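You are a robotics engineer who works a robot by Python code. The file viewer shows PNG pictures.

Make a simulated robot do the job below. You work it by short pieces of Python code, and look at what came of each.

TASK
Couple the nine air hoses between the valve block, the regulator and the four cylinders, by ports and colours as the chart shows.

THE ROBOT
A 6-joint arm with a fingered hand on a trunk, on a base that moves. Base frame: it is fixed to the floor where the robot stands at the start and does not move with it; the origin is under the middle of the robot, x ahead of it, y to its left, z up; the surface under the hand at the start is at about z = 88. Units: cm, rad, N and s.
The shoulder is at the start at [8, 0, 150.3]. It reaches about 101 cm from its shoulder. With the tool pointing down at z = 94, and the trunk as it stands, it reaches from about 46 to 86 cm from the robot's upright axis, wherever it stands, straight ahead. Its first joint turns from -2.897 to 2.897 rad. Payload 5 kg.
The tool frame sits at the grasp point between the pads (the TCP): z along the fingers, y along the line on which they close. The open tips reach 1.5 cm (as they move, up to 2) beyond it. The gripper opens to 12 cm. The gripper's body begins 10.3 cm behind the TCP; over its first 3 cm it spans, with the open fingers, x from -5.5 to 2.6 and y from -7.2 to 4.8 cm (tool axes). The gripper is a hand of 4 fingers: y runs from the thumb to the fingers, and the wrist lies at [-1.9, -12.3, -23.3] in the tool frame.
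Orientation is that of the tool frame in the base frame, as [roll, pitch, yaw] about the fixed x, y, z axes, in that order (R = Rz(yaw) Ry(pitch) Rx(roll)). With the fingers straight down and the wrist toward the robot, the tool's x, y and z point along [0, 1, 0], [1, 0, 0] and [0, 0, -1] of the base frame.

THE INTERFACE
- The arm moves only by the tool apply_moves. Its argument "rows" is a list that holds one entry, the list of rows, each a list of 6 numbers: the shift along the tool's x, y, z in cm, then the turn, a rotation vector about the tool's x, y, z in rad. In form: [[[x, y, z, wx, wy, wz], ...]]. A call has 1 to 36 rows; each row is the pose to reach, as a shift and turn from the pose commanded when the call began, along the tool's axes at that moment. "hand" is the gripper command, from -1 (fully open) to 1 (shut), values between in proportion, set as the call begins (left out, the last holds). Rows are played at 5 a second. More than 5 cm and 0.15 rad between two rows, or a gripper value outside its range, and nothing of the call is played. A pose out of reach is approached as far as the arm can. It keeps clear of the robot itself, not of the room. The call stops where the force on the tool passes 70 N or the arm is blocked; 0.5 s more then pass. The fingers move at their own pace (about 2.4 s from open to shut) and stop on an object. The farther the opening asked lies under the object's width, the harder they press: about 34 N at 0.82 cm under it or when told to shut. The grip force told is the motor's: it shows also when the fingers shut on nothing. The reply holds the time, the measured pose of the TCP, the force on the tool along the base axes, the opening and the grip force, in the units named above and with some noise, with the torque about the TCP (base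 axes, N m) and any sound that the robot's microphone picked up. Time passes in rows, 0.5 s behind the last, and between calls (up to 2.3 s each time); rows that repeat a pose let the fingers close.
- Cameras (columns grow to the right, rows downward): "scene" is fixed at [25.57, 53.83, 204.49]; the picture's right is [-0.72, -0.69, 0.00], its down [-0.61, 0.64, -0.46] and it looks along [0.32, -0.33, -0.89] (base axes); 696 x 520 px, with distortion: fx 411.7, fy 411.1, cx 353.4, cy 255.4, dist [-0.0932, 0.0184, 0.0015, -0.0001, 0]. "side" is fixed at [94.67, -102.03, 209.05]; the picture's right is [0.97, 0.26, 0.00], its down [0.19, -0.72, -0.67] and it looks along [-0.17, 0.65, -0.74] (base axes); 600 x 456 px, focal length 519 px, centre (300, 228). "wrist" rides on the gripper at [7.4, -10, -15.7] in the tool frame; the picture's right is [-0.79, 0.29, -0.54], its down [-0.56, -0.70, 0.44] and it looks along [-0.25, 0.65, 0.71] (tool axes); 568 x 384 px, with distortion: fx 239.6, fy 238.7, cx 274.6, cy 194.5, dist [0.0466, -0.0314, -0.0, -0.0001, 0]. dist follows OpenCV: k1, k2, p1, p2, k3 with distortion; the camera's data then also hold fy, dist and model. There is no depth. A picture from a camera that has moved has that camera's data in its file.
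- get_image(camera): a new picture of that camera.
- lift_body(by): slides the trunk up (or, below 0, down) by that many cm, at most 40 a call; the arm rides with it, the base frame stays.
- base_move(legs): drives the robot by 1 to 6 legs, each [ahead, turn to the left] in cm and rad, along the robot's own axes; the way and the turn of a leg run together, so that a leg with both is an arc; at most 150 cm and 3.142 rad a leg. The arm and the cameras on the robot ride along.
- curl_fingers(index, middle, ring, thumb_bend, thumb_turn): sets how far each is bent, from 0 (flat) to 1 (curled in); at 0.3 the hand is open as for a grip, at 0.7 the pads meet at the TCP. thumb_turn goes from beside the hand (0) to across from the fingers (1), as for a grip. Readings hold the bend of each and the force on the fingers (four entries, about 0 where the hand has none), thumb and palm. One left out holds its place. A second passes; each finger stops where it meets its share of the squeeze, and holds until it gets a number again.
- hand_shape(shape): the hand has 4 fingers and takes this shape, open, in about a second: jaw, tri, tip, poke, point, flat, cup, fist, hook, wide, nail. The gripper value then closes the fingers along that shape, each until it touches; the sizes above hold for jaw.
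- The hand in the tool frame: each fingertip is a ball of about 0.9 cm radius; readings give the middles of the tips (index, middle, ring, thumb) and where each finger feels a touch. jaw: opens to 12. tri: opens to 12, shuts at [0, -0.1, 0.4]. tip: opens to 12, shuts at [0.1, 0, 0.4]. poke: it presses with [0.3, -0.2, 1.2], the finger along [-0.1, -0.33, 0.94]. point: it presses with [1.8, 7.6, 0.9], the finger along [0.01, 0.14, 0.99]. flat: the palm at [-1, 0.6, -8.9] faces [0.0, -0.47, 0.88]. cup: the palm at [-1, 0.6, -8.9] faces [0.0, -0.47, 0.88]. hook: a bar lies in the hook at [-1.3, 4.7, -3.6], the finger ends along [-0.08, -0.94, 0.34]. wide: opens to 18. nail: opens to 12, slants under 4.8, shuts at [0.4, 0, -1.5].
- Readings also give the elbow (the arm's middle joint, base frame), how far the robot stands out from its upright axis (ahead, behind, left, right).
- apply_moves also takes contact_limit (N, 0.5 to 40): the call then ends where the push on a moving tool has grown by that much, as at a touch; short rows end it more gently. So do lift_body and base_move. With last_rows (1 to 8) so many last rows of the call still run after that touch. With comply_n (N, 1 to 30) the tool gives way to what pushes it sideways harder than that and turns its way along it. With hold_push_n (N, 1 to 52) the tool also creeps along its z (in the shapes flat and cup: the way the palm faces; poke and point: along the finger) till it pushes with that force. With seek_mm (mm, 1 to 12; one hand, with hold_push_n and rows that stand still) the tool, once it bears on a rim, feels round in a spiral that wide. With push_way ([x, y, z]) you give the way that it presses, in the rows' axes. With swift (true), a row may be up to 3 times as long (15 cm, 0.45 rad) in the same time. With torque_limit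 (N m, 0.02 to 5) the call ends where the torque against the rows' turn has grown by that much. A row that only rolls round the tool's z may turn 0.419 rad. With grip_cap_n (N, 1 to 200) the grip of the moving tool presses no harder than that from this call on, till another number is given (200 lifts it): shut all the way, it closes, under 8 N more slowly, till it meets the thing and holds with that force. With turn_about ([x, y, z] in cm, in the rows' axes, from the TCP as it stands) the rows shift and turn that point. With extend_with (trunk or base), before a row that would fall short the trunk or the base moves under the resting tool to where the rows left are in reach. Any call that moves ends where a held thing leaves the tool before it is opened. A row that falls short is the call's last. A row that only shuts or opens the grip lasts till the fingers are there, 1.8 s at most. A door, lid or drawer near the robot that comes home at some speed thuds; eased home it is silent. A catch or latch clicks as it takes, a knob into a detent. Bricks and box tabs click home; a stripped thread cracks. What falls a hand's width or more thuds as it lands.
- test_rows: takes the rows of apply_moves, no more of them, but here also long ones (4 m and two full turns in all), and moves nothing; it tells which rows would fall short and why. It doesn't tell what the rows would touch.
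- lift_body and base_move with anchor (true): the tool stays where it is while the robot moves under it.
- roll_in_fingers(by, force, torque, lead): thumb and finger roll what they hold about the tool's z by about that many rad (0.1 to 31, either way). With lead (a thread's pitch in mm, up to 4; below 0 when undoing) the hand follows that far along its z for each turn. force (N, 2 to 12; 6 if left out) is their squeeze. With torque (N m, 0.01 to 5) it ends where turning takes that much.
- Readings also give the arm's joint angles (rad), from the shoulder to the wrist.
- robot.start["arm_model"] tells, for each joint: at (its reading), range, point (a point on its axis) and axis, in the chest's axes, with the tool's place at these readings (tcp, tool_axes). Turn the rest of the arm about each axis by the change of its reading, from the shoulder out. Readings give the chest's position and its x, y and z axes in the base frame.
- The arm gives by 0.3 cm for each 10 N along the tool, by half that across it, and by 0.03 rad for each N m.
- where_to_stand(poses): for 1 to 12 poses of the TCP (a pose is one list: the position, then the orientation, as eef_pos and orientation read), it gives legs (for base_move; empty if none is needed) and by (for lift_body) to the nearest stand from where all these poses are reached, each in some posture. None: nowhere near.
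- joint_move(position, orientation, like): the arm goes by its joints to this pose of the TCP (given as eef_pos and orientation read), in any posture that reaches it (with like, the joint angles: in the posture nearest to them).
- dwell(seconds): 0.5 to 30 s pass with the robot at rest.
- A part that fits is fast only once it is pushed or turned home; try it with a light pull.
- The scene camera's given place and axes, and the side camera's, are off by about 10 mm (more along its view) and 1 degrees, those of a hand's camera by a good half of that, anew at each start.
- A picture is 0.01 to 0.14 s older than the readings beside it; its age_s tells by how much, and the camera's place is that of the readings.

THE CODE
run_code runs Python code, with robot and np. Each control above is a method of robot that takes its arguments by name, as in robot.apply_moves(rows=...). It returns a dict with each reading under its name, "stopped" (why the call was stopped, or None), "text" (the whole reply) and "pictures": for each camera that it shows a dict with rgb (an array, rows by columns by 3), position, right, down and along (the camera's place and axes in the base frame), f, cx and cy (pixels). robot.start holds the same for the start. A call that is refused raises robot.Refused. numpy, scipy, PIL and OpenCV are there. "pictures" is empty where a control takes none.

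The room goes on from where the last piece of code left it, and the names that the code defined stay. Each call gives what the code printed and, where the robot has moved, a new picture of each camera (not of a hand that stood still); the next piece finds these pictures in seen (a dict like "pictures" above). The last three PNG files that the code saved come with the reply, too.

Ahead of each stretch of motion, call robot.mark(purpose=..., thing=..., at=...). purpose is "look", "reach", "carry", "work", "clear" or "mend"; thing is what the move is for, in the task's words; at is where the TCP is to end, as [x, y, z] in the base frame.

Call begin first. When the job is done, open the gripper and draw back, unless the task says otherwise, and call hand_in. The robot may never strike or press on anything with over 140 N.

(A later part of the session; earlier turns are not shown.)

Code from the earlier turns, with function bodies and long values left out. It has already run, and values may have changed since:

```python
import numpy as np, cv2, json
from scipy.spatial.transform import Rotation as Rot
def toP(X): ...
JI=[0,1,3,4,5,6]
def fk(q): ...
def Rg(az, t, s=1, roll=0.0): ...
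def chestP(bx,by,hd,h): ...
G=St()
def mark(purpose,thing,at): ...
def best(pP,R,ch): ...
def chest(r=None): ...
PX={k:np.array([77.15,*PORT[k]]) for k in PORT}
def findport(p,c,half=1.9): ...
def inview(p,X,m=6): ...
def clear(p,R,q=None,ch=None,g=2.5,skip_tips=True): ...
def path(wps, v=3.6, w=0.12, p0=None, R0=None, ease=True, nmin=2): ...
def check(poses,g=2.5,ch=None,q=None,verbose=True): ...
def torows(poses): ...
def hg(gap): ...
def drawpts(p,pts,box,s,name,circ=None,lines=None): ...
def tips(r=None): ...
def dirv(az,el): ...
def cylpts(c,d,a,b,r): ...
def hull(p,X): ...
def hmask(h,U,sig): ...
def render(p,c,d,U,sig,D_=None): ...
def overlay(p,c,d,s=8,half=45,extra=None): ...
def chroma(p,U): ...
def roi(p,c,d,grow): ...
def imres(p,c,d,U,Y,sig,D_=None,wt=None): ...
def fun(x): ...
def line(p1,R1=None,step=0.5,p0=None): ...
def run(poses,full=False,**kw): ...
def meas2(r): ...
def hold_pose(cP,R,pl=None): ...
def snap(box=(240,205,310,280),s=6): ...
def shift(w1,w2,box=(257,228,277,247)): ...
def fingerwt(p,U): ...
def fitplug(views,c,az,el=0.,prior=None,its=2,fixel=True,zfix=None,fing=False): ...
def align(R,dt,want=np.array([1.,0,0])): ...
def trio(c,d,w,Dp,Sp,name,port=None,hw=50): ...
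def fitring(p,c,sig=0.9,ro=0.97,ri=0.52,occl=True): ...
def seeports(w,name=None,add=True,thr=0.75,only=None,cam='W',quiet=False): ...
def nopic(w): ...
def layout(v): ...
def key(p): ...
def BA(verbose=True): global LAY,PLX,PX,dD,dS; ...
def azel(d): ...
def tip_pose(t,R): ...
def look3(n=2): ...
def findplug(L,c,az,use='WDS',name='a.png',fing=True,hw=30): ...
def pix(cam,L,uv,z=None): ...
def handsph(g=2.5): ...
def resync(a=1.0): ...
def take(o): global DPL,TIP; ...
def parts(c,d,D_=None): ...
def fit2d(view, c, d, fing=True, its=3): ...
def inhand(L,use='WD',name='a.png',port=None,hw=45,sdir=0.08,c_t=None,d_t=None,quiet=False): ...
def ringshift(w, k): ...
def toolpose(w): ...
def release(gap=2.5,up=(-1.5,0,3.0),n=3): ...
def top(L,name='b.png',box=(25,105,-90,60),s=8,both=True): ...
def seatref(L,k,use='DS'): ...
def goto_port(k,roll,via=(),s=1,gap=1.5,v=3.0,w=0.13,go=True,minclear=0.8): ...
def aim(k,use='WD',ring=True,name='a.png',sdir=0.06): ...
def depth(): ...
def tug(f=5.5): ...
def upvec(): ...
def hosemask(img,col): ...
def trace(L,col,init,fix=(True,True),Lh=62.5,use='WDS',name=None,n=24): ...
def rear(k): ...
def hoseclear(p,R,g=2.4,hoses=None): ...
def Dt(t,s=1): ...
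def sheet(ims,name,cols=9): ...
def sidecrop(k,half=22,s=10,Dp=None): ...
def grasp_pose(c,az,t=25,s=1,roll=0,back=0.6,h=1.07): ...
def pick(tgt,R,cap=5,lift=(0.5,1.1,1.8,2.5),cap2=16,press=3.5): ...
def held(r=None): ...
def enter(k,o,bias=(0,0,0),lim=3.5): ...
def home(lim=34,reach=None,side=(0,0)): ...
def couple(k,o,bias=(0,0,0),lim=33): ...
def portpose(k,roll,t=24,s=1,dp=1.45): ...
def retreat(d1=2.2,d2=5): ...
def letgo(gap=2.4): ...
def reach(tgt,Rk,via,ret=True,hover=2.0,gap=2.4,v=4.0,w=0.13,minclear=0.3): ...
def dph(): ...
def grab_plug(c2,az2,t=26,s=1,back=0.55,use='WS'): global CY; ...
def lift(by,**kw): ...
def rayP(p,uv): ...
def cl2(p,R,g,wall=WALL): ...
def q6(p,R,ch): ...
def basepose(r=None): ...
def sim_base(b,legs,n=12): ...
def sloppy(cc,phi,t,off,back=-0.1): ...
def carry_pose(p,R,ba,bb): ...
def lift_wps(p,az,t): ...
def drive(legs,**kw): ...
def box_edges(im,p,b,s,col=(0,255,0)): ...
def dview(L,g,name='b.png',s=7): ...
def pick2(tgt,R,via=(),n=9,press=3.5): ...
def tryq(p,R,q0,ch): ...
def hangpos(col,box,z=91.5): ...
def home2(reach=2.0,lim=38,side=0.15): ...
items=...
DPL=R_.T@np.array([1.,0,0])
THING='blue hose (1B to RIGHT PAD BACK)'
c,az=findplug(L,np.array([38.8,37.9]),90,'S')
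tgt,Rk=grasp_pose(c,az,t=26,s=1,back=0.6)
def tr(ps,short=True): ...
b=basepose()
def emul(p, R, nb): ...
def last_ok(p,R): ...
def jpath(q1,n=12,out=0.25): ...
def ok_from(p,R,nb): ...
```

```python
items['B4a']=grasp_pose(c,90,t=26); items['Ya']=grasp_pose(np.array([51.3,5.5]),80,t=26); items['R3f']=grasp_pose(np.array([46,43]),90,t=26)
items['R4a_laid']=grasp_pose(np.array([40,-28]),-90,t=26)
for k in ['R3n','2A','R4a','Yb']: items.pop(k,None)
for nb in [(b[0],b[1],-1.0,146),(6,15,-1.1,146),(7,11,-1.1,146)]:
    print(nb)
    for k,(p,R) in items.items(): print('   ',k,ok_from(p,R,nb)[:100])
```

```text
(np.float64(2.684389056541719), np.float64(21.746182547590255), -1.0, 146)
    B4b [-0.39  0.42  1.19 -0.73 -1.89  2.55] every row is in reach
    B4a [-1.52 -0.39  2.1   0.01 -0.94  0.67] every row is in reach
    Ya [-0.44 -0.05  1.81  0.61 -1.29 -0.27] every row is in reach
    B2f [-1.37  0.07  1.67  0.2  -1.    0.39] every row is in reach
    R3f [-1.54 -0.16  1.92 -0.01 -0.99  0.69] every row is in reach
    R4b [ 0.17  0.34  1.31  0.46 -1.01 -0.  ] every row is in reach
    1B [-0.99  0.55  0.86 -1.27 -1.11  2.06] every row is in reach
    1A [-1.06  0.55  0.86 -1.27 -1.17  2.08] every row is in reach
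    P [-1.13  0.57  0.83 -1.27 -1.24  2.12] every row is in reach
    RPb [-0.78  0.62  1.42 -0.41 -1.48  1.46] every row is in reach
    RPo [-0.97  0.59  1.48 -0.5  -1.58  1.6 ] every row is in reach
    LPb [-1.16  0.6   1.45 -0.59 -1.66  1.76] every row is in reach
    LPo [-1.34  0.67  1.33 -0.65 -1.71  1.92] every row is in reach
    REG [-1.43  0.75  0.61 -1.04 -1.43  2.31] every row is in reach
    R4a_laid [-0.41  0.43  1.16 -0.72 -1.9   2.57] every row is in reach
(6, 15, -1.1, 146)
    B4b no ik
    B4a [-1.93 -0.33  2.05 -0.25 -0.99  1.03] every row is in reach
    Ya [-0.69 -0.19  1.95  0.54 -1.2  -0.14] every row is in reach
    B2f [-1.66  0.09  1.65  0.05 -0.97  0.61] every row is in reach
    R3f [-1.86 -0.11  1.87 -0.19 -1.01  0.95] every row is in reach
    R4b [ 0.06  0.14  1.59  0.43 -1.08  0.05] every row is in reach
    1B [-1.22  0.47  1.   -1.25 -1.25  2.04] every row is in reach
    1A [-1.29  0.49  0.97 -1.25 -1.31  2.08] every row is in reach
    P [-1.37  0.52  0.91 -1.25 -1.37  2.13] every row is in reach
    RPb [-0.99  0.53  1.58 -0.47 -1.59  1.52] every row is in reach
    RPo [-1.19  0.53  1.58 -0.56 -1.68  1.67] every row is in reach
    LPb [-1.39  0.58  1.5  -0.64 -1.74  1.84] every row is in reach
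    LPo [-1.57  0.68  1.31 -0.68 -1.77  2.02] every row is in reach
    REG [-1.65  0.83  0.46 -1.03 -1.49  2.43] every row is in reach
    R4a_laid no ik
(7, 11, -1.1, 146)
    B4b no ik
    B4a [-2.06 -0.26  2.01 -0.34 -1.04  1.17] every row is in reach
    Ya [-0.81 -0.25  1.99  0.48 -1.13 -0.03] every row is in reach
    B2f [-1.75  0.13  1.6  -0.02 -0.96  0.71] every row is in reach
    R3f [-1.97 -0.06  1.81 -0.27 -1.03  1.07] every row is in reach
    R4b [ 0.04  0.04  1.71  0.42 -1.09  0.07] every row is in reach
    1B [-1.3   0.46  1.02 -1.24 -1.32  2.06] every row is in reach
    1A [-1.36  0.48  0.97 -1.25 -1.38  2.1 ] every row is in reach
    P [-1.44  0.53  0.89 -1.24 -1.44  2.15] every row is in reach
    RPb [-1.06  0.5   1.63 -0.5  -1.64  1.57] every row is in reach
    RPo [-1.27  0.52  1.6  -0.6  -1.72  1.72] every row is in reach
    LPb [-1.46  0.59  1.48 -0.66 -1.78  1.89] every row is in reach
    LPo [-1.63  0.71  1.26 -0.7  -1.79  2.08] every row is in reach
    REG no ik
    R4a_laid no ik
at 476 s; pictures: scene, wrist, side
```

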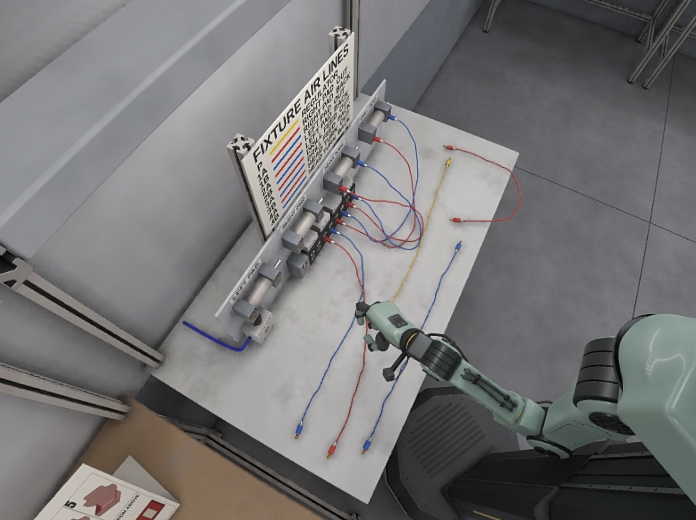

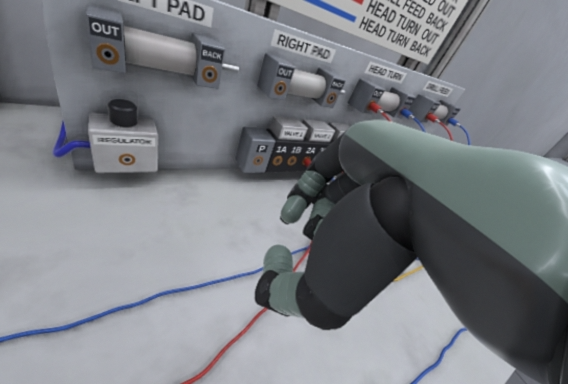

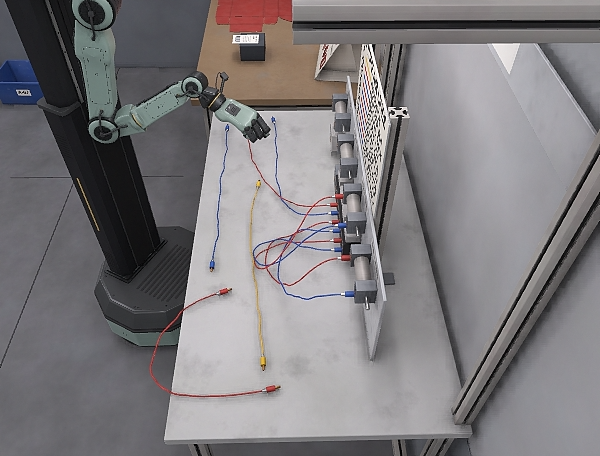

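```python
def reach(tgt,Rk,via,ret=True,hover=2.0,gap=2.4,v=4.0,w=0.13,minclear=0.3):
    wp=(retreat() if ret else [])+list(via)+[(tgt+[0,0,hover],Rk)]
    ps=path(wp,v=v,w=w); e,wst,qs=check(ps,gap); t=tr(ps[:36]); print(t[:200])
    if e<0.3 and wst[0]>minclear and t.startswith('every'):
        mark('reach',THING,tgt); return run(ps,hand=hg(gap))
    print('NOT MOVED')
def goto_port(k,roll,via=(),s=1,gap=1.5,v=3.0,w=0.13,go=True,minclear=0.8):
    port=PX[k]; t=np.degrees(np.arctan2(DPL[2],abs(DPL[0]))); Rin=align(Rg(0,t,s,roll),DPL)
    ps=path(list(via)+[(tip_pose(port-[gap+3.0,0,-0.3],Rin),Rin),(tip_pose(port-[gap,0,0],Rin),Rin)],v=v,w=w); e,wst,qs=check(ps,1)
    fin=clear(tip_pose(port+[1.45,0,0],Rin),Rin,g=1.2); print('final clearance',fin); check([(tip_pose(port+[2.2,0,0],Rin),Rin)],1,q=qs[-1]); t=tr(ps[:36]); print(t[:200])
    if go and e<0.3 and wst[0]>minclear and t.startswith('every'):
        mark('carry',THING,port-[1,0,0]); r=run(ps); return r
    print('NOT MOVED')
mark('reach',THING,tgt)
r=drive([[1.5,-0.4]],anchor=True)
tgt,Rk=grasp_pose(c,az+2,t=26,s=1,back=0.6)
r=reach(tgt,Rk,[(np.array([45,30,98.]),None)],ret=False,v=4.0)
if r is not None:
    L=look3(); c2,az2=findplug(L,c,az,'W')
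    for k in ['2A','2B','3A','3B','4A','4B']: seatref(L,k,'D')
    top(L,'b.png')
```

```text
t 480.4 stop None P [ 52.13  14.9  102.42] dp [0. 0. 0.] dR [0. 0. 0.] F [-0.5  0.4  0.1] gap 2.38 gf 0.1 q [-1.07, -0.253, 0.0, 2.375, -0.429, -1.283, 0.888]
base [ 3.82 20.54 -0.9 ]
rows 10 ikerr 0.02 clear (2.3, 'tIP', 'table', 9) maxdq 0.07 qmin [-1.47 -0.42  2.17 -0.43 -1.3   0.69] qmax [-1.07 -0.25  2.4  -0.01 -0.98  0.89]
every row is in reach
t 482.9 stop None P [38.42 37.87 89.57] dp [-0.16  0.09 -0.01] dR [ 0.  0. -0.] F [-0.2 -0.7 -0.1] gap 2.38 gf 0.1 q [-1.471, -0.417, 0.0, 2.171, -0.01, -0.983, 0.696]
   > joints allow a turn about the tool's z of: [1.222, -2.443]
W [38.57 38.02] 90.7 | all [38.57 38.02] 90.7
2A D [ 0.04 -0.05 -0.04] | 
2B D [-0.01 -0.01 -0.01] | 
3A D [-0.04  0.03  0.03] | 
3B D [ 0.06 -0.04 -0.03] | 
4A D [ 0.12 -0.03 -0.01] | 
4B D [ 0.02 -0.05 -0.04] |
at 483 s; pictures: scene, wrist, side, a.png, b.png
```

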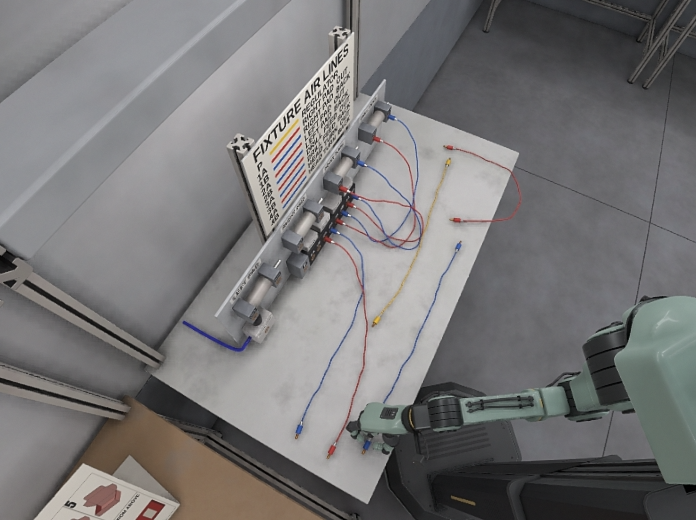

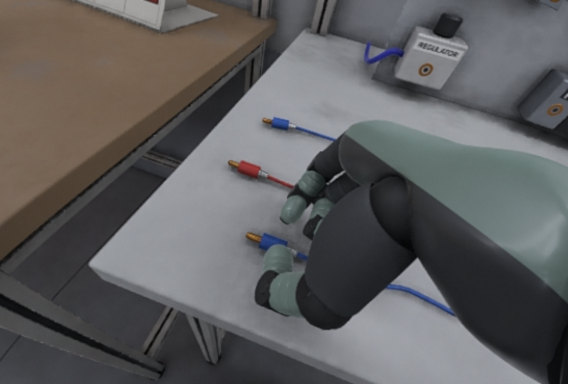

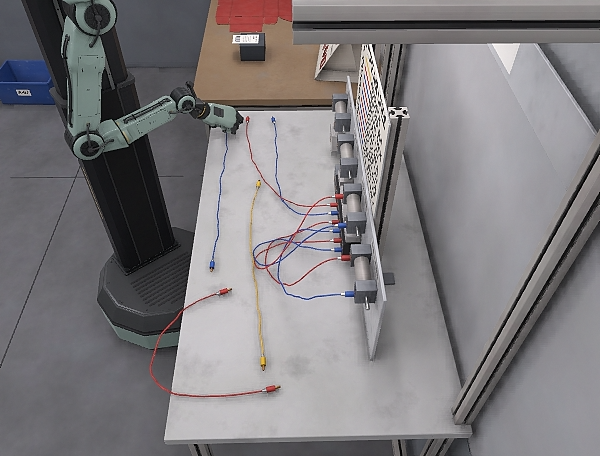

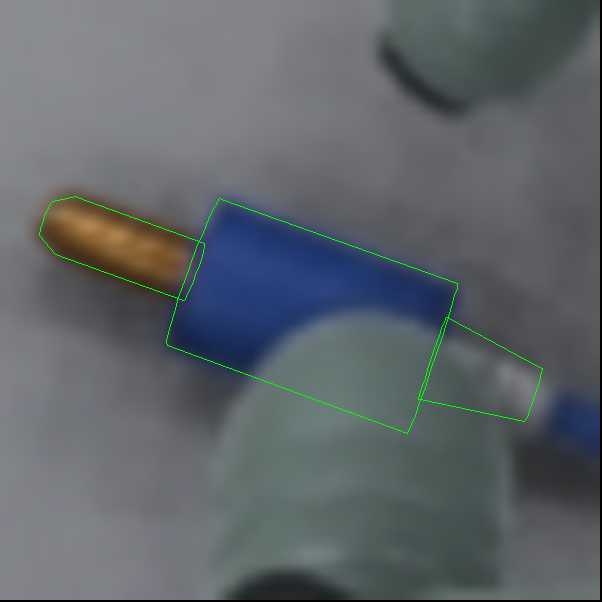

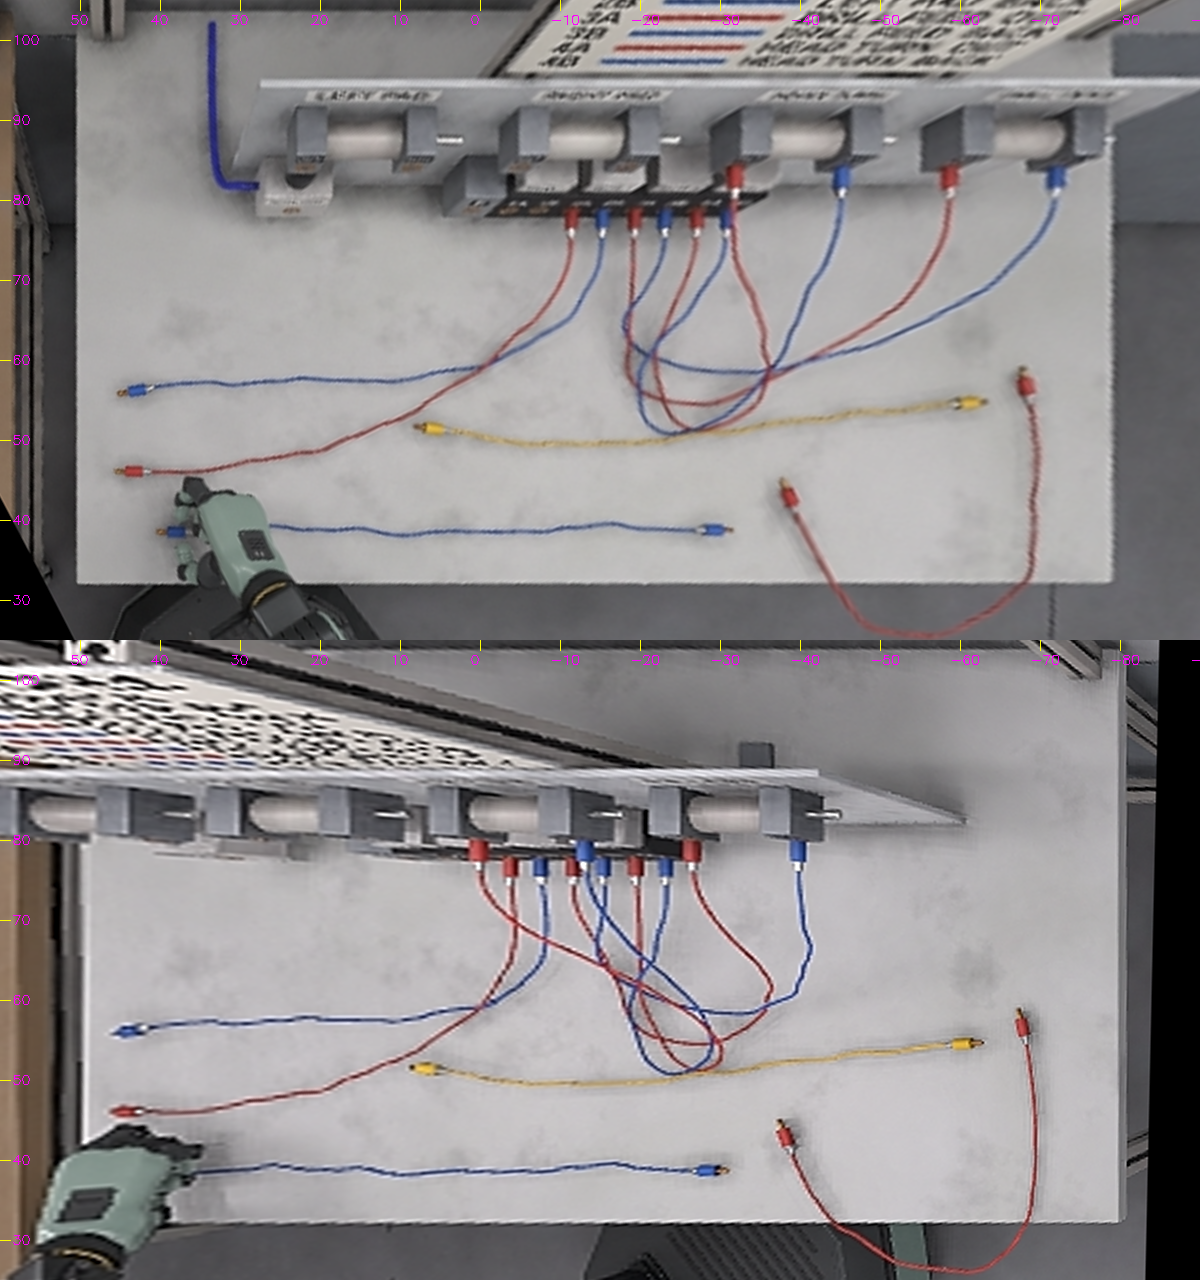

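```python
L,o=grab_plug(c2,az2,use='WS',back=0.6)
```

```text
t 483.9 stop None P [38.64 37.85 87.75] dp [-0.06  0.22 -0.08] dR [ 0.  0. -0.] F [-0.1 -0.2  0.9] gap 2.38 gf 0.0 q [-1.473, -0.421, 0.0, 2.121, -0.026, -0.93, 0.721]
   > joints allow a turn about the tool's z of: [1.396, -2.443]
t 485.1 stop None P [38.58 37.73 87.43] dp [0. 0. 0.] dR [0. 0. 0.] F [-1.8  0.3  4.5] gap 2.43 gf 0.1 q [-1.473, -0.421, 0.0, 2.11, -0.024, -0.92, 0.721]
   > mean force: [-0.82, -0.33, 2.71]
   > touch: [[-0.18, 1.52, -0.65], -, -, [-0.2, -2.11, -0.67]]
   > joints allow a turn about the tool's z of: [1.396, -2.443]
   tips [40.59 37.43 89.08 36.41 37.22 89.04]
t 486.8 stop None P [38.57 37.75 87.4 ] dp [0. 0. 0.] dR [0. 0. 0.] F [-0.5 -0.6  3.8] gap 0.9 gf 4.9 q [-1.473, -0.421, 0.0, 2.108, -0.026, -0.918, 0.721]
   > mean force: [-0.5, 0.1, 3.34]
   > touch: [[0.28, 0.73, -1.25], -, -, [0.26, -0.93, -1.32]]
   > joints allow a turn about the tool's z of: [1.396, -2.443]
t 488.0 stop None P [38.59 37.68 89.88] dp [ 0.02 -0.07 -0.02] dR [ 0.  0. -0.] F [ 0.6  0.  -0.1] gap 0.7 gf 7.5 q [-1.473, -0.419, 0.0, 2.178, -0.024, -0.99, 0.717]
   > touch: [[0.36, 0.43, -1.23], -, -, [0.31, -0.92, -1.36]]
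   > joints allow a turn about the tool's z of: [1.222, -2.443]
   finger forces [5.4, 0.0, 0.1, 0.0, 5.3, 0.1] tips [0.49, 1.11, -1.33] [0.34, -1.6, -1.73]
WS az,el [92.9 -2.7] tip [38.31 40.46 90.93] tool c [ 0.82 -0.2  -0.9 ] res 0.6 
TIP [ 2.95 -0.3   0.28] DPL [ 0.87 -0.04  0.48] t 28.9
at 488 s; pictures: scene, wrist, side, a.png
```

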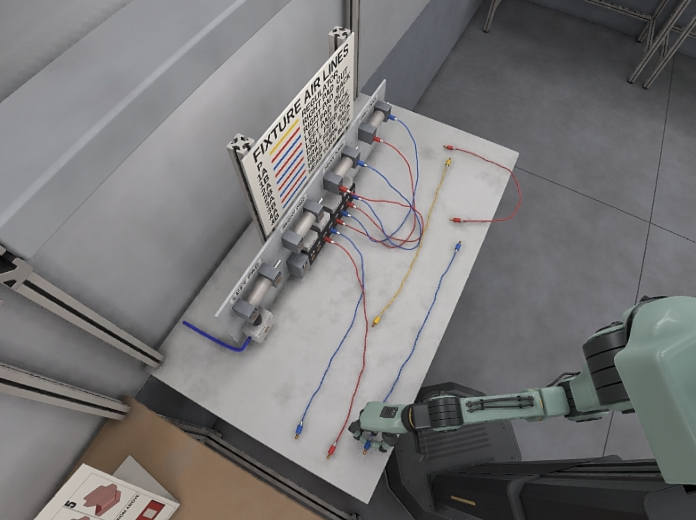

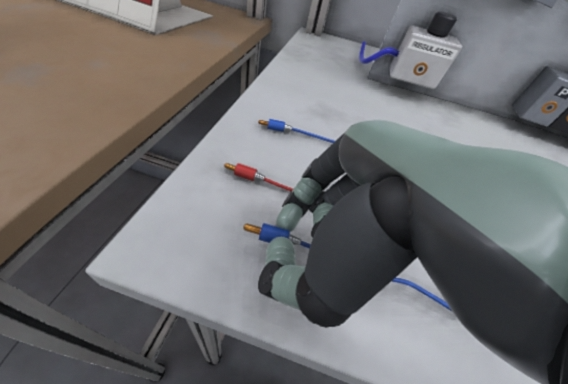

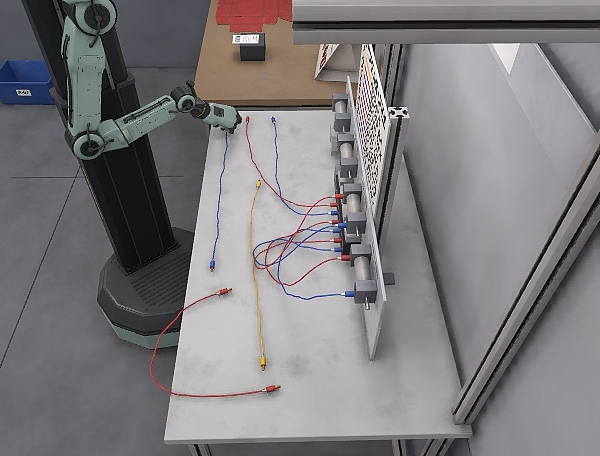

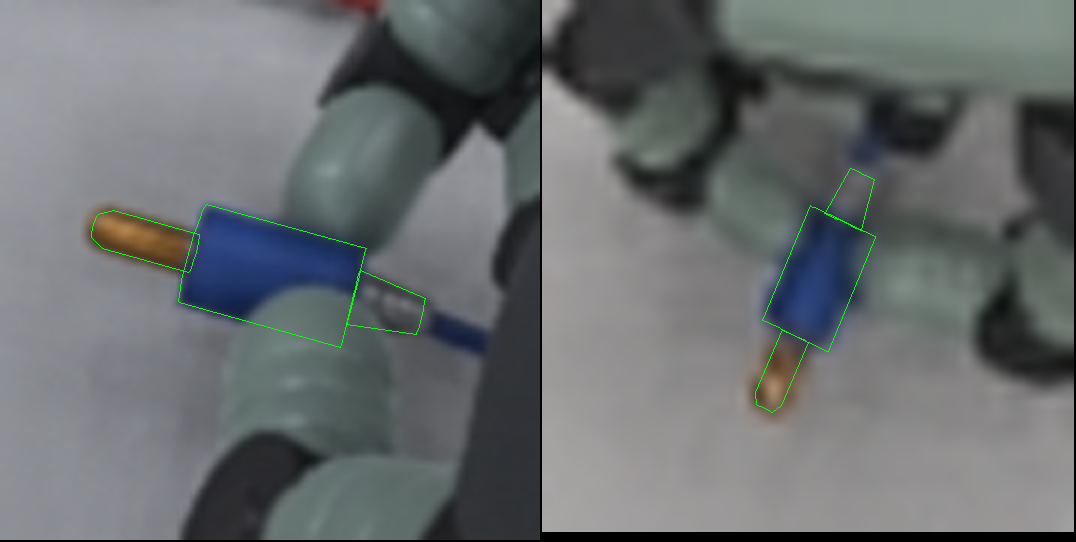

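```python
t_=np.degrees(np.arctan2(DPL[2],abs(DPL[0])))
via=[(np.array([42,31,101.]),Rg(85,t_+8,1,0)),(np.array([50,12,118.]),Rg(55,t_+20,1,-8)),(np.array([57,-4,118.]),Rg(18,t_+18,1,-18)),(np.array([65,-5.5,104.]),Rg(4,t_+6,1,-26))]
r=goto_port('1B',-28,via=via,v=3.6)
if r is not None:
    print(held()); L,o=aim('1B'); top(L,'b.png')
```

```text
rows 28 ikerr 6.1 clear (3.3, 'tIP', 'table', 27) maxdq 0.23 qmin [-1.47 -0.43  1.16 -1.23 -1.5   0.46] qmax [-0.43  0.36  2.57  0.52 -0.99  1.98]
final clearance (0.6, 'tIP', 'valve')
rows 1 ikerr 0.01 clear (-0.2, 'tIP', 'valve', 0) maxdq 0.19 qmin [-0.91  0.36  0.98 -1.26 -1.19  1.98] qmax [-0.91  0.47  1.16 -1.23 -1.17  2.05]
would fall short: row 6, 7, 8, 9, 10, 11, 12, 13, 14, 15, 16, 17, 18, 19, 20, 21, 22, 23, 24, 25, 26, 27, 28 (row 6: the arm would meet the robot's body; short by 3.6 cm and 0.07 rad; another posture 
NOT MOVED
at 488 s; pictures: scene, wrist, side
```

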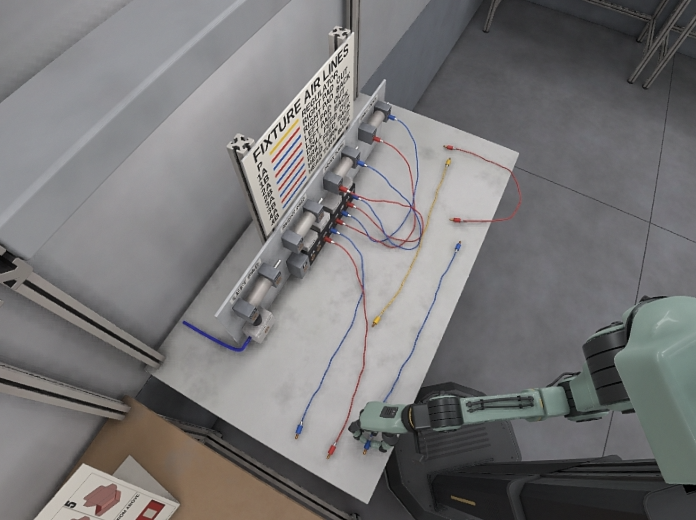

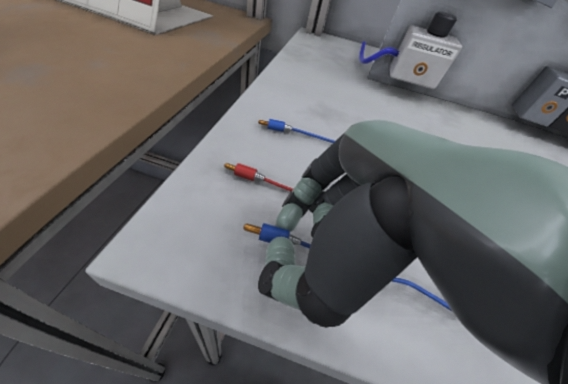

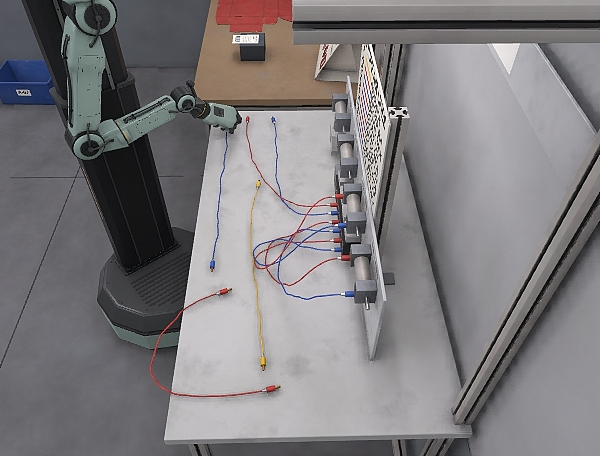

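```python
via=[(np.array([45,32,100.]),Rg(92,t_+3,1,8)),(np.array([54,14,115.]),Rg(80,t_+8,1,12)),(np.array([58,-3,117.]),Rg(35,t_+10,1,0)),(np.array([65,-5.5,104.]),Rg(6,t_+5,1,-22))]
r=goto_port('1B',-28,via=via,v=3.6,w=0.14)
if r is not None:
    print(held()); L,o=aim('1B'); top(L,'b.png')
```

```text
rows 28 ikerr 0.71 clear (3.3, 'tIP', 'table', 27) maxdq 0.22 qmin [-1.47 -0.42  1.16 -1.23 -2.01  0.43] qmax [-0.35  0.36  2.38  0.67 -0.99  1.98]
final clearance (0.6, 'tIP', 'valve')
rows 1 ikerr 0.01 clear (-0.2, 'tIP', 'valve', 0) maxdq 0.19 qmin [-0.91  0.36  0.98 -1.26 -1.19  1.98] qmax [-0.91  0.47  1.16 -1.23 -1.17  2.05]
every row is in reach
NOT MOVED
at 488 s; pictures: scene, wrist, side
```

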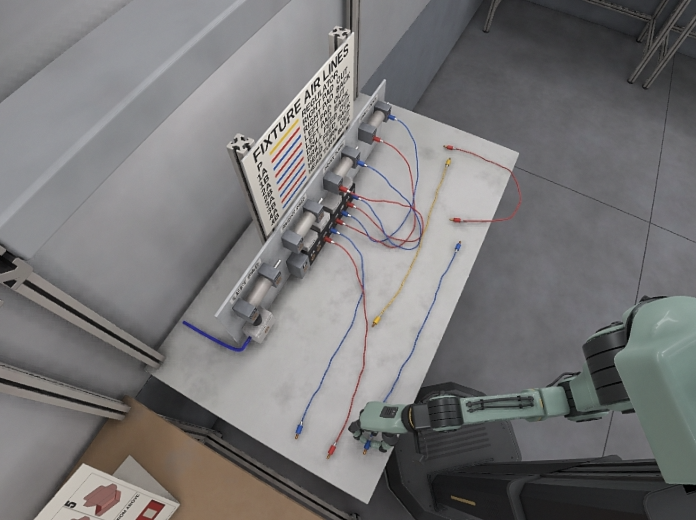

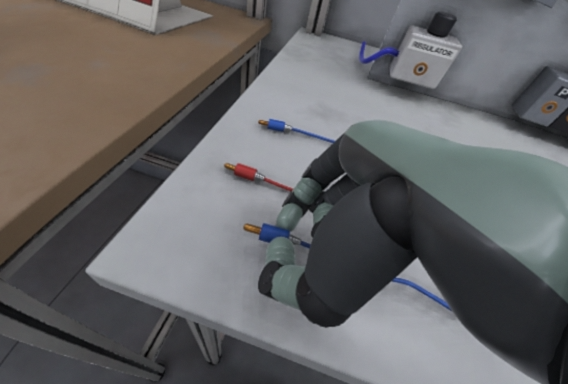

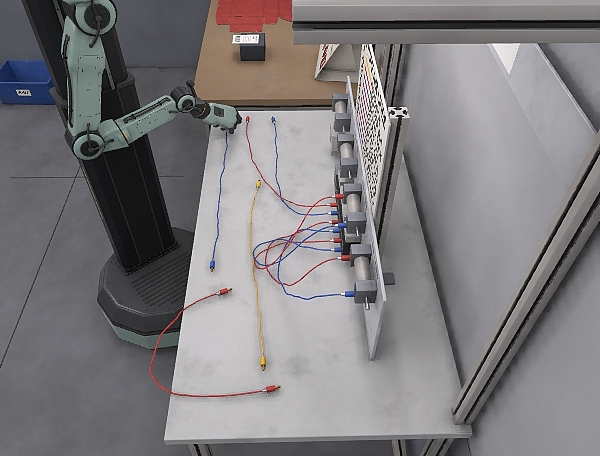

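```python
via=[(np.array([45,32,100.]),Rg(92,t_+3,1,6)),(np.array([54,14,114.]),Rg(78,t_+10,1,5)),(np.array([58,-3,116.]),Rg(33,t_+10,1,-4)),(np.array([65,-5.5,104.]),Rg(6,t_+5,1,-22))]
r=goto_port('1B',-28,via=via,v=3.6,w=0.14)
if r is not None:
    print(held()); L,o=aim('1B'); top(L,'b.png')
```

```text
rows 28 ikerr 0.01 clear (3.3, 'tIP', 'table', 26) maxdq 0.22 qmin [-1.47 -0.42  1.16 -1.23 -1.86  0.41] qmax [-0.36  0.36  2.4   0.68 -0.99  1.98]
final clearance (0.6, 'tIP', 'valve')
rows 1 ikerr 0.01 clear (-0.2, 'tIP', 'valve', 0) maxdq 0.19 qmin [-0.91  0.36  0.98 -1.26 -1.19  1.98] qmax [-0.91  0.47  1.16 -1.23 -1.17  2.05]
every row is in reach
t 494.1 stop None P [72.99 -5.57 92.6 ] dp [0.13 0.19 0.02] dR [-0.   -0.    0.01] F [-0.5  0.3 -0.3] gap 0.49 gf 6.7 q [-0.915, 0.358, 0.0, 1.161, -1.234, -1.187, 1.984]
   > touch: [[0.44, 0.41, -1.27], -, -, [0.35, -0.83, -1.19]]
   > joints allow a turn about the tool's z of: [1.396, -1.047]
True
ring 1B shift [-0.06 -0.06  0.08] [35.37  0.84  1.  ]
W az,el [-1.1  2.6] tip [75.88 -4.93 93.76] tool c [ 0.92 -0.14 -0.94] res 0.7 ('tip-port', array([-1.21,  0.1 ,  0.23]))
WD az,el [-1.3  2.4] tip [75.9  -5.22 93.59] tool c [ 0.8   0.03 -0.68] res 4.4 ('tip-port', array([-1.2 , -0.19,  0.06]))
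at 494 s; pictures: scene, wrist, side, a.png, b.png
```

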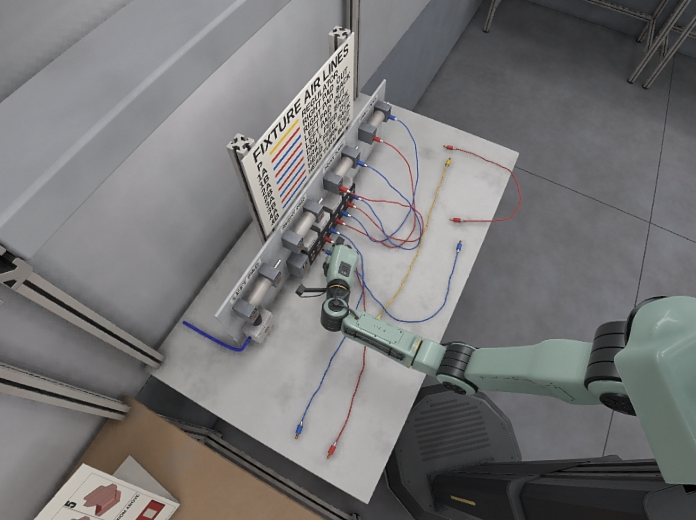

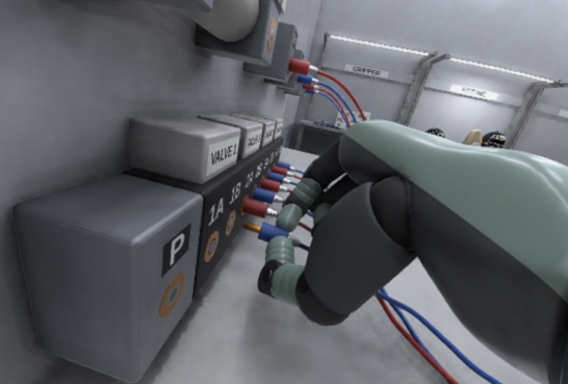

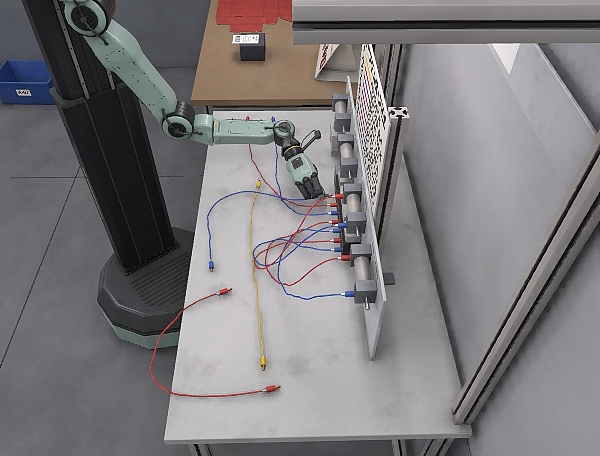

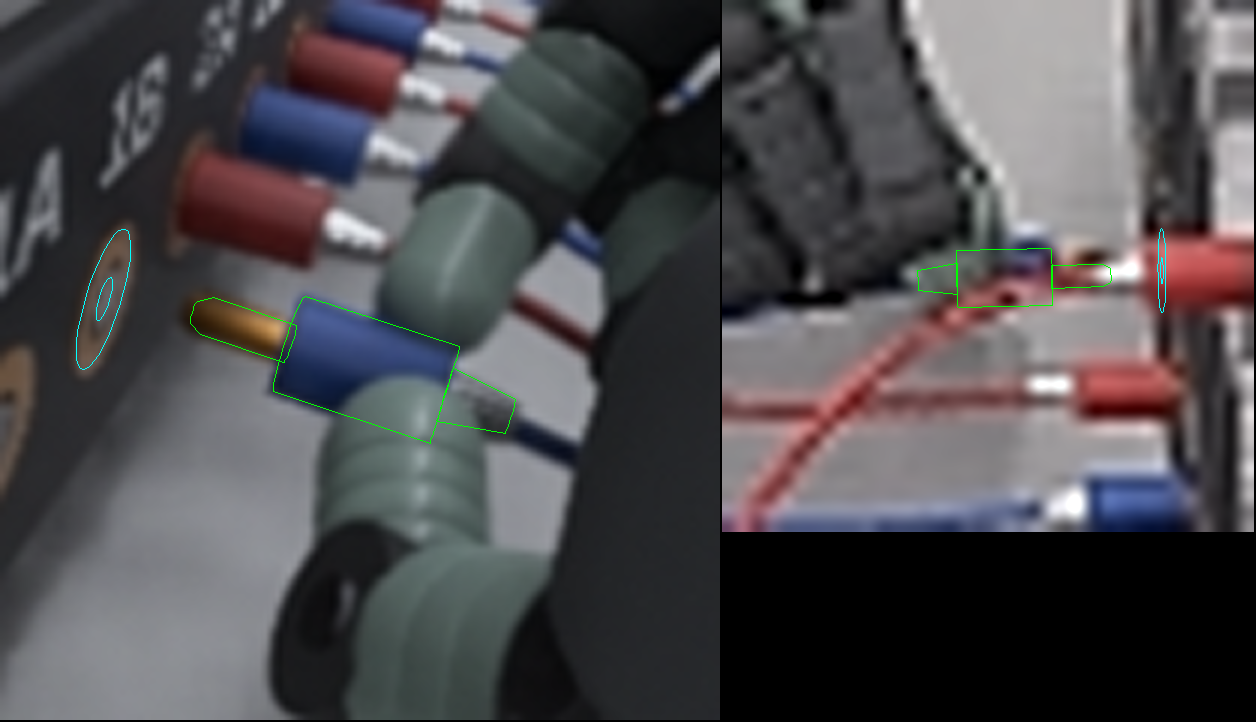

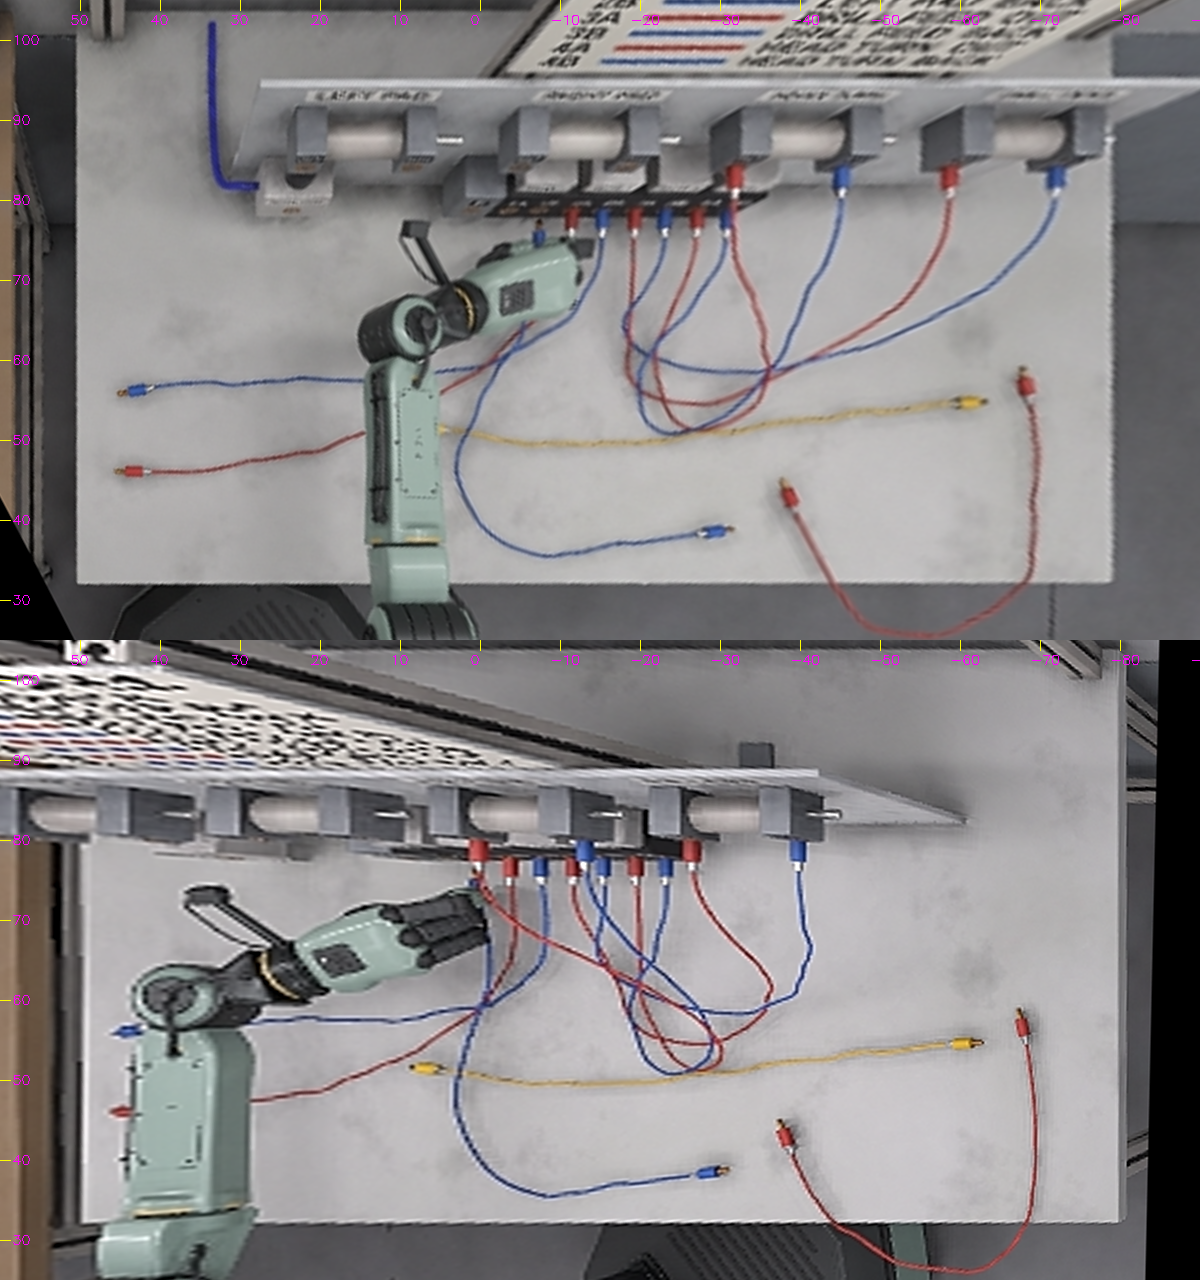

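```python
def home3(lim=39,up=0.2,lead=0.28,extra=0.0):
    F0=toP(G.last['wrist_force']); dp=depth(); x0=max(0.86-dp,0); tot=x0+2.25+extra; u=upvec(); yv=-G.R[:,1]*np.sign(DPL[0])
    xs=[0.08,0.16,0.28]
    while xs[-1]<tot: xs.append(min(xs[-1]+0.24,tot))
    ps=[(G.p+[x_,0,0]+u*up*min(1,x_/0.7)+yv*lead*np.clip((x_-x0)/1.9,0,1),G.R) for x_ in xs]
    r=run(ps,hand=1.0,grip_cap_n=200,contact_limit=float(min(40,lim+min(F0[0],0)))); depth(); F=toP(r['wrist_force'])
    print('   finger forces',r['finger forces'],r['fingertips'][0],r['fingertips'][3],'side up,y',(F@u).round(1),(F@G.R[:,1]).round(1))
    return 'snap' in r['text']
def tug(f=6.0):
    F=toP(G.last['wrist_force']); dx=(F[0]-f)/18.0; sd=np.r_[0,F[1:]]/45
    r=run([(G.p+[dx*0.55,0,0]+sd*0.5,G.R),(G.p+[dx,0,0]+sd,G.R),(G.p+[dx,0,0]+sd,G.R)]); depth()
    return toP(r['wrist_force'])[0]
def couple(k,o,bias=(0,0,0),**kw):
    dp=enter(k,o,bias); ok=False
    if dp>0.22 and held():
        ok=home3(**kw); print('SNAP',ok)
        if ok and held(): f=tug(); print('pull',round(f,1))
    w_,a=snap((245,200,325,275),8); sheet([a,sidecrop(k)],'tmp.png')
    return ok
oW=inhand(L,'W',None,PX['1B'],sdir=0.06); o=inhand(L,'WS','a.png',PX['1B'],hw=60,sdir=0.06)
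```

```text
W az,el [-1.1  2.6] tip [75.88 -4.93 93.76] tool c [ 0.92 -0.14 -0.94] res 0.7 ('tip-port', array([-1.21,  0.1 ,  0.23]))
WS az,el [-1.1  2.5] tip [75.89 -4.97 93.74] tool c [ 0.91 -0.12 -0.91] res 0.7 ('tip-port', array([-1.21,  0.07,  0.21]))
at 494 s; pictures: a.png
```

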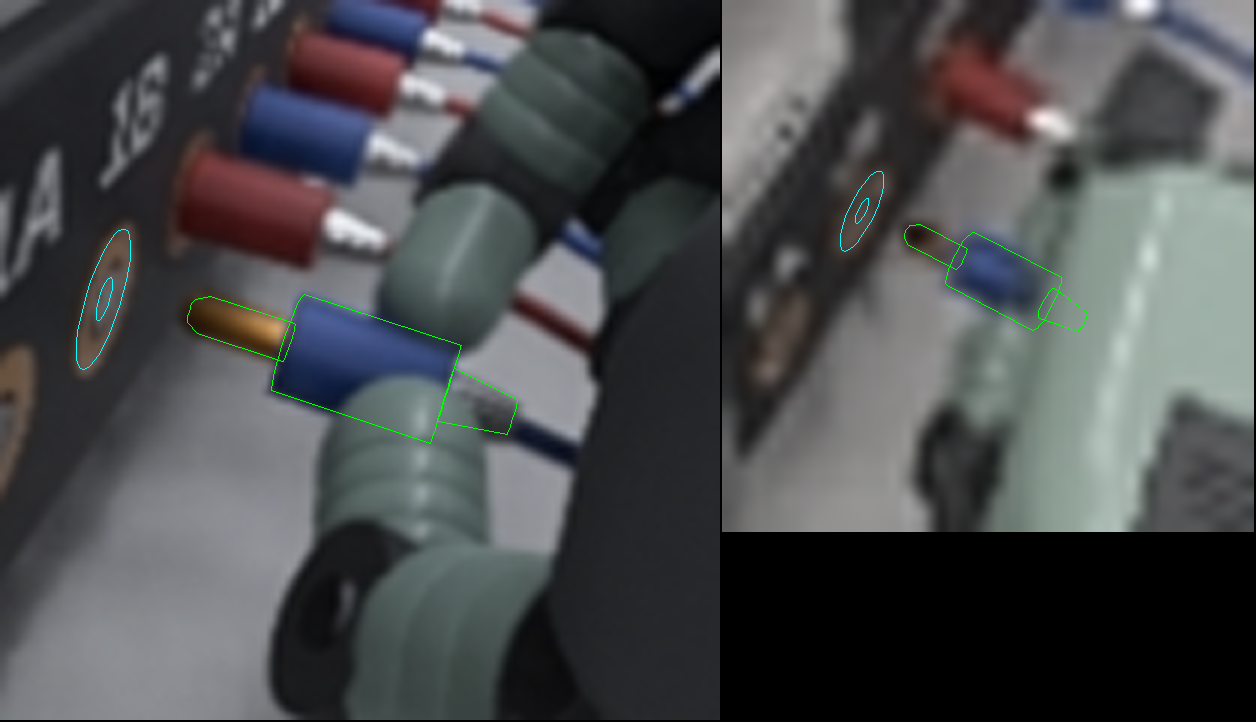

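```python
ok=couple('1B',o,bias=(0,0.03,0.04)); print(ok)
```

```text
TIP [ 3.07 -0.12  0.22] DPL [0.89 0.   0.46] t 27.5
t 497.1 stop stopped in row 11: the force on the tool changed by as much as was asked; the commanded pose now lies on the row's line, as far along as the tool got P [74.37 -5.73 92.51] dp [ 0.   -0.05 -0.04] dR [-0. -0. -0.] F [-1.1  0.8 -0.2] gap 0.45 gf 16.0 q [-0.908, 0.407, 0.0, 1.098, -1.223, -1.175, 1.948]
   > touch: [[0.43, 0.42, -0.91], -, -, [0.56, -0.88, -1.12]]
   > joints allow a turn about the tool's z of: [1.396, -1.047]
   > stopped in row 11: the force on the tool changed by as much as was asked; the commanded pose now lies on the row's line, as far along as the tool got
   finger forces [13.2, 0.1, 0.1, 0.0, 13.8, 0.1]
   depth 0.21
False
at 497 s; pictures: scene, wrist, side, tmp.png
```

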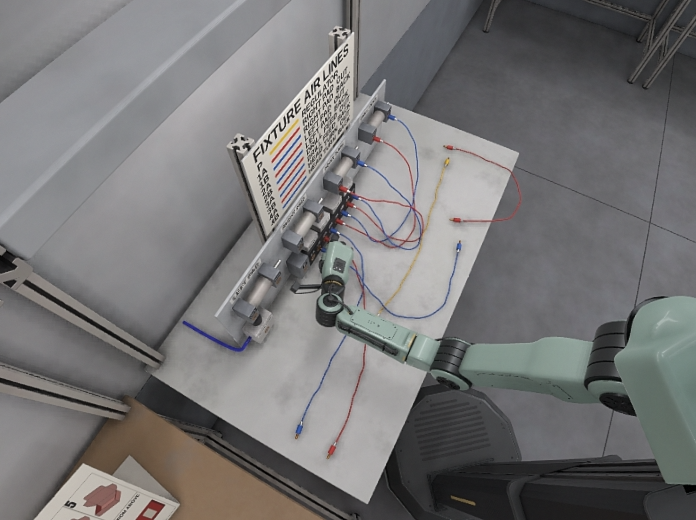

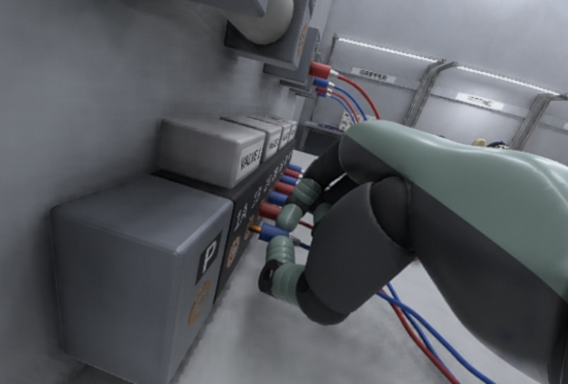

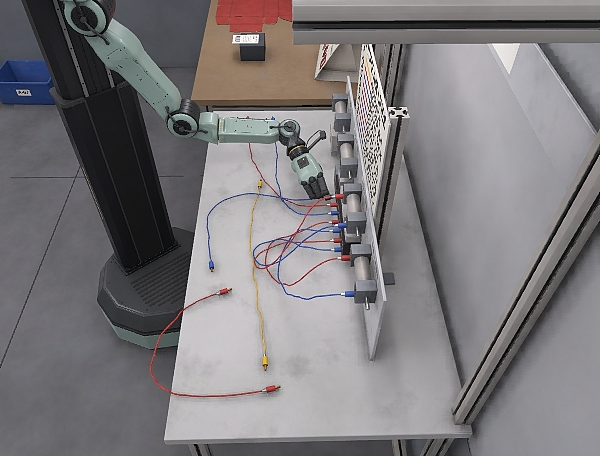

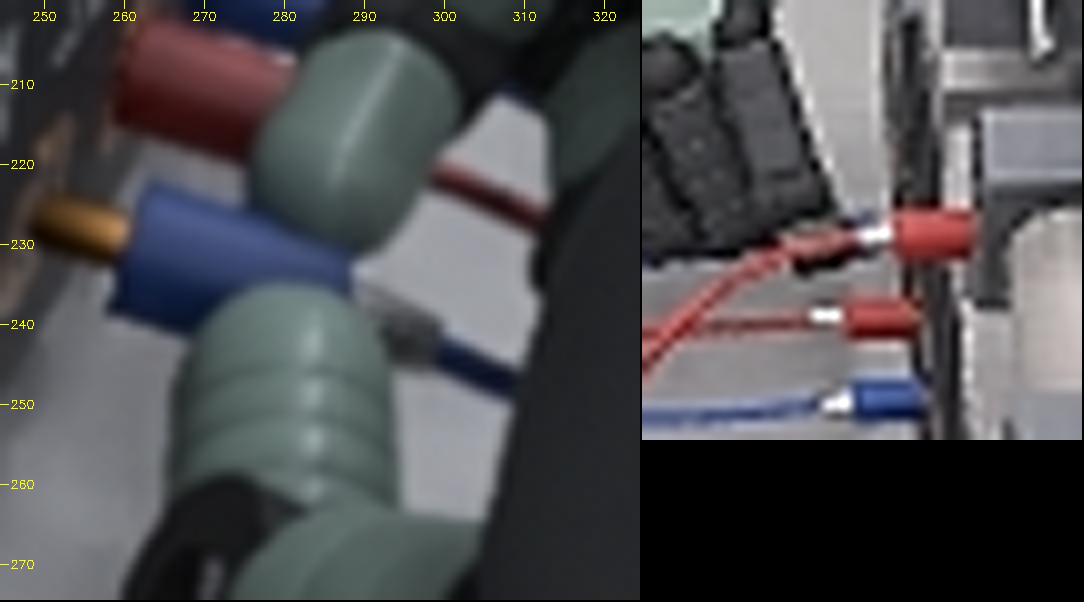

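```python
print(G.last['fingertips'])
ok=home3(up=0.25,lead=0.25,extra=-0.15); print('SNAP',ok)
if ok and held(): print('pull',tug())
w_,a=snap((245,200,325,275),8); sheet([a,sidecrop('1B')],'tmp.png')
```

```text
[[0.44, 0.95, -1.43], [-1.06, -0.24, -7.01], [-3.3, -0.46, -7.73], [0.41, -1.46, -1.61]]
   depth 0.21
t 500.2 stop None P [75.99 -5.59 92.6 ] dp [-1.13 -0.24 -0.05] dR [-0.   -0.   -0.01] F [-29.9   0.7   1. ] gap 0.46 gf 33.3 q [-0.913, 0.473, 0.0, 0.986, -1.239, -1.175, 1.995]
   > touch: [[0.46, 0.58, -0.91], -, -, [0.29, -0.79, -1.09]]
   > joints allow a turn about the tool's z of: [1.047, -1.047]
   > heard: snap
   depth 1.83
   finger forces [36.5, 0.1, 0.0, 0.0, 33.5, 0.0] [0.51, 1.05, -1.3] [0.03, -1.38, -1.68] side up,y 1.2 -0.2
SNAP True
t 501.0 stop None P [75.64 -5.45 92.6 ] dp [ 0.5  -0.12 -0.07] dR [-0. -0. -0.] F [ 5.6 -4.5 -1.4] gap 0.28 gf 33.9 q [-0.913, 0.44, 0.0, 1.051, -1.229, -1.176, 1.965]
   > touch: [[0.59, 0.42, -0.9], -, -, [0.27, -0.82, -1.12]]
   > joints allow a turn about the tool's z of: [1.396, -1.047]
   depth 1.47
pull 5.641083240031291
at 501 s; pictures: scene, wrist, side, tmp.png
```

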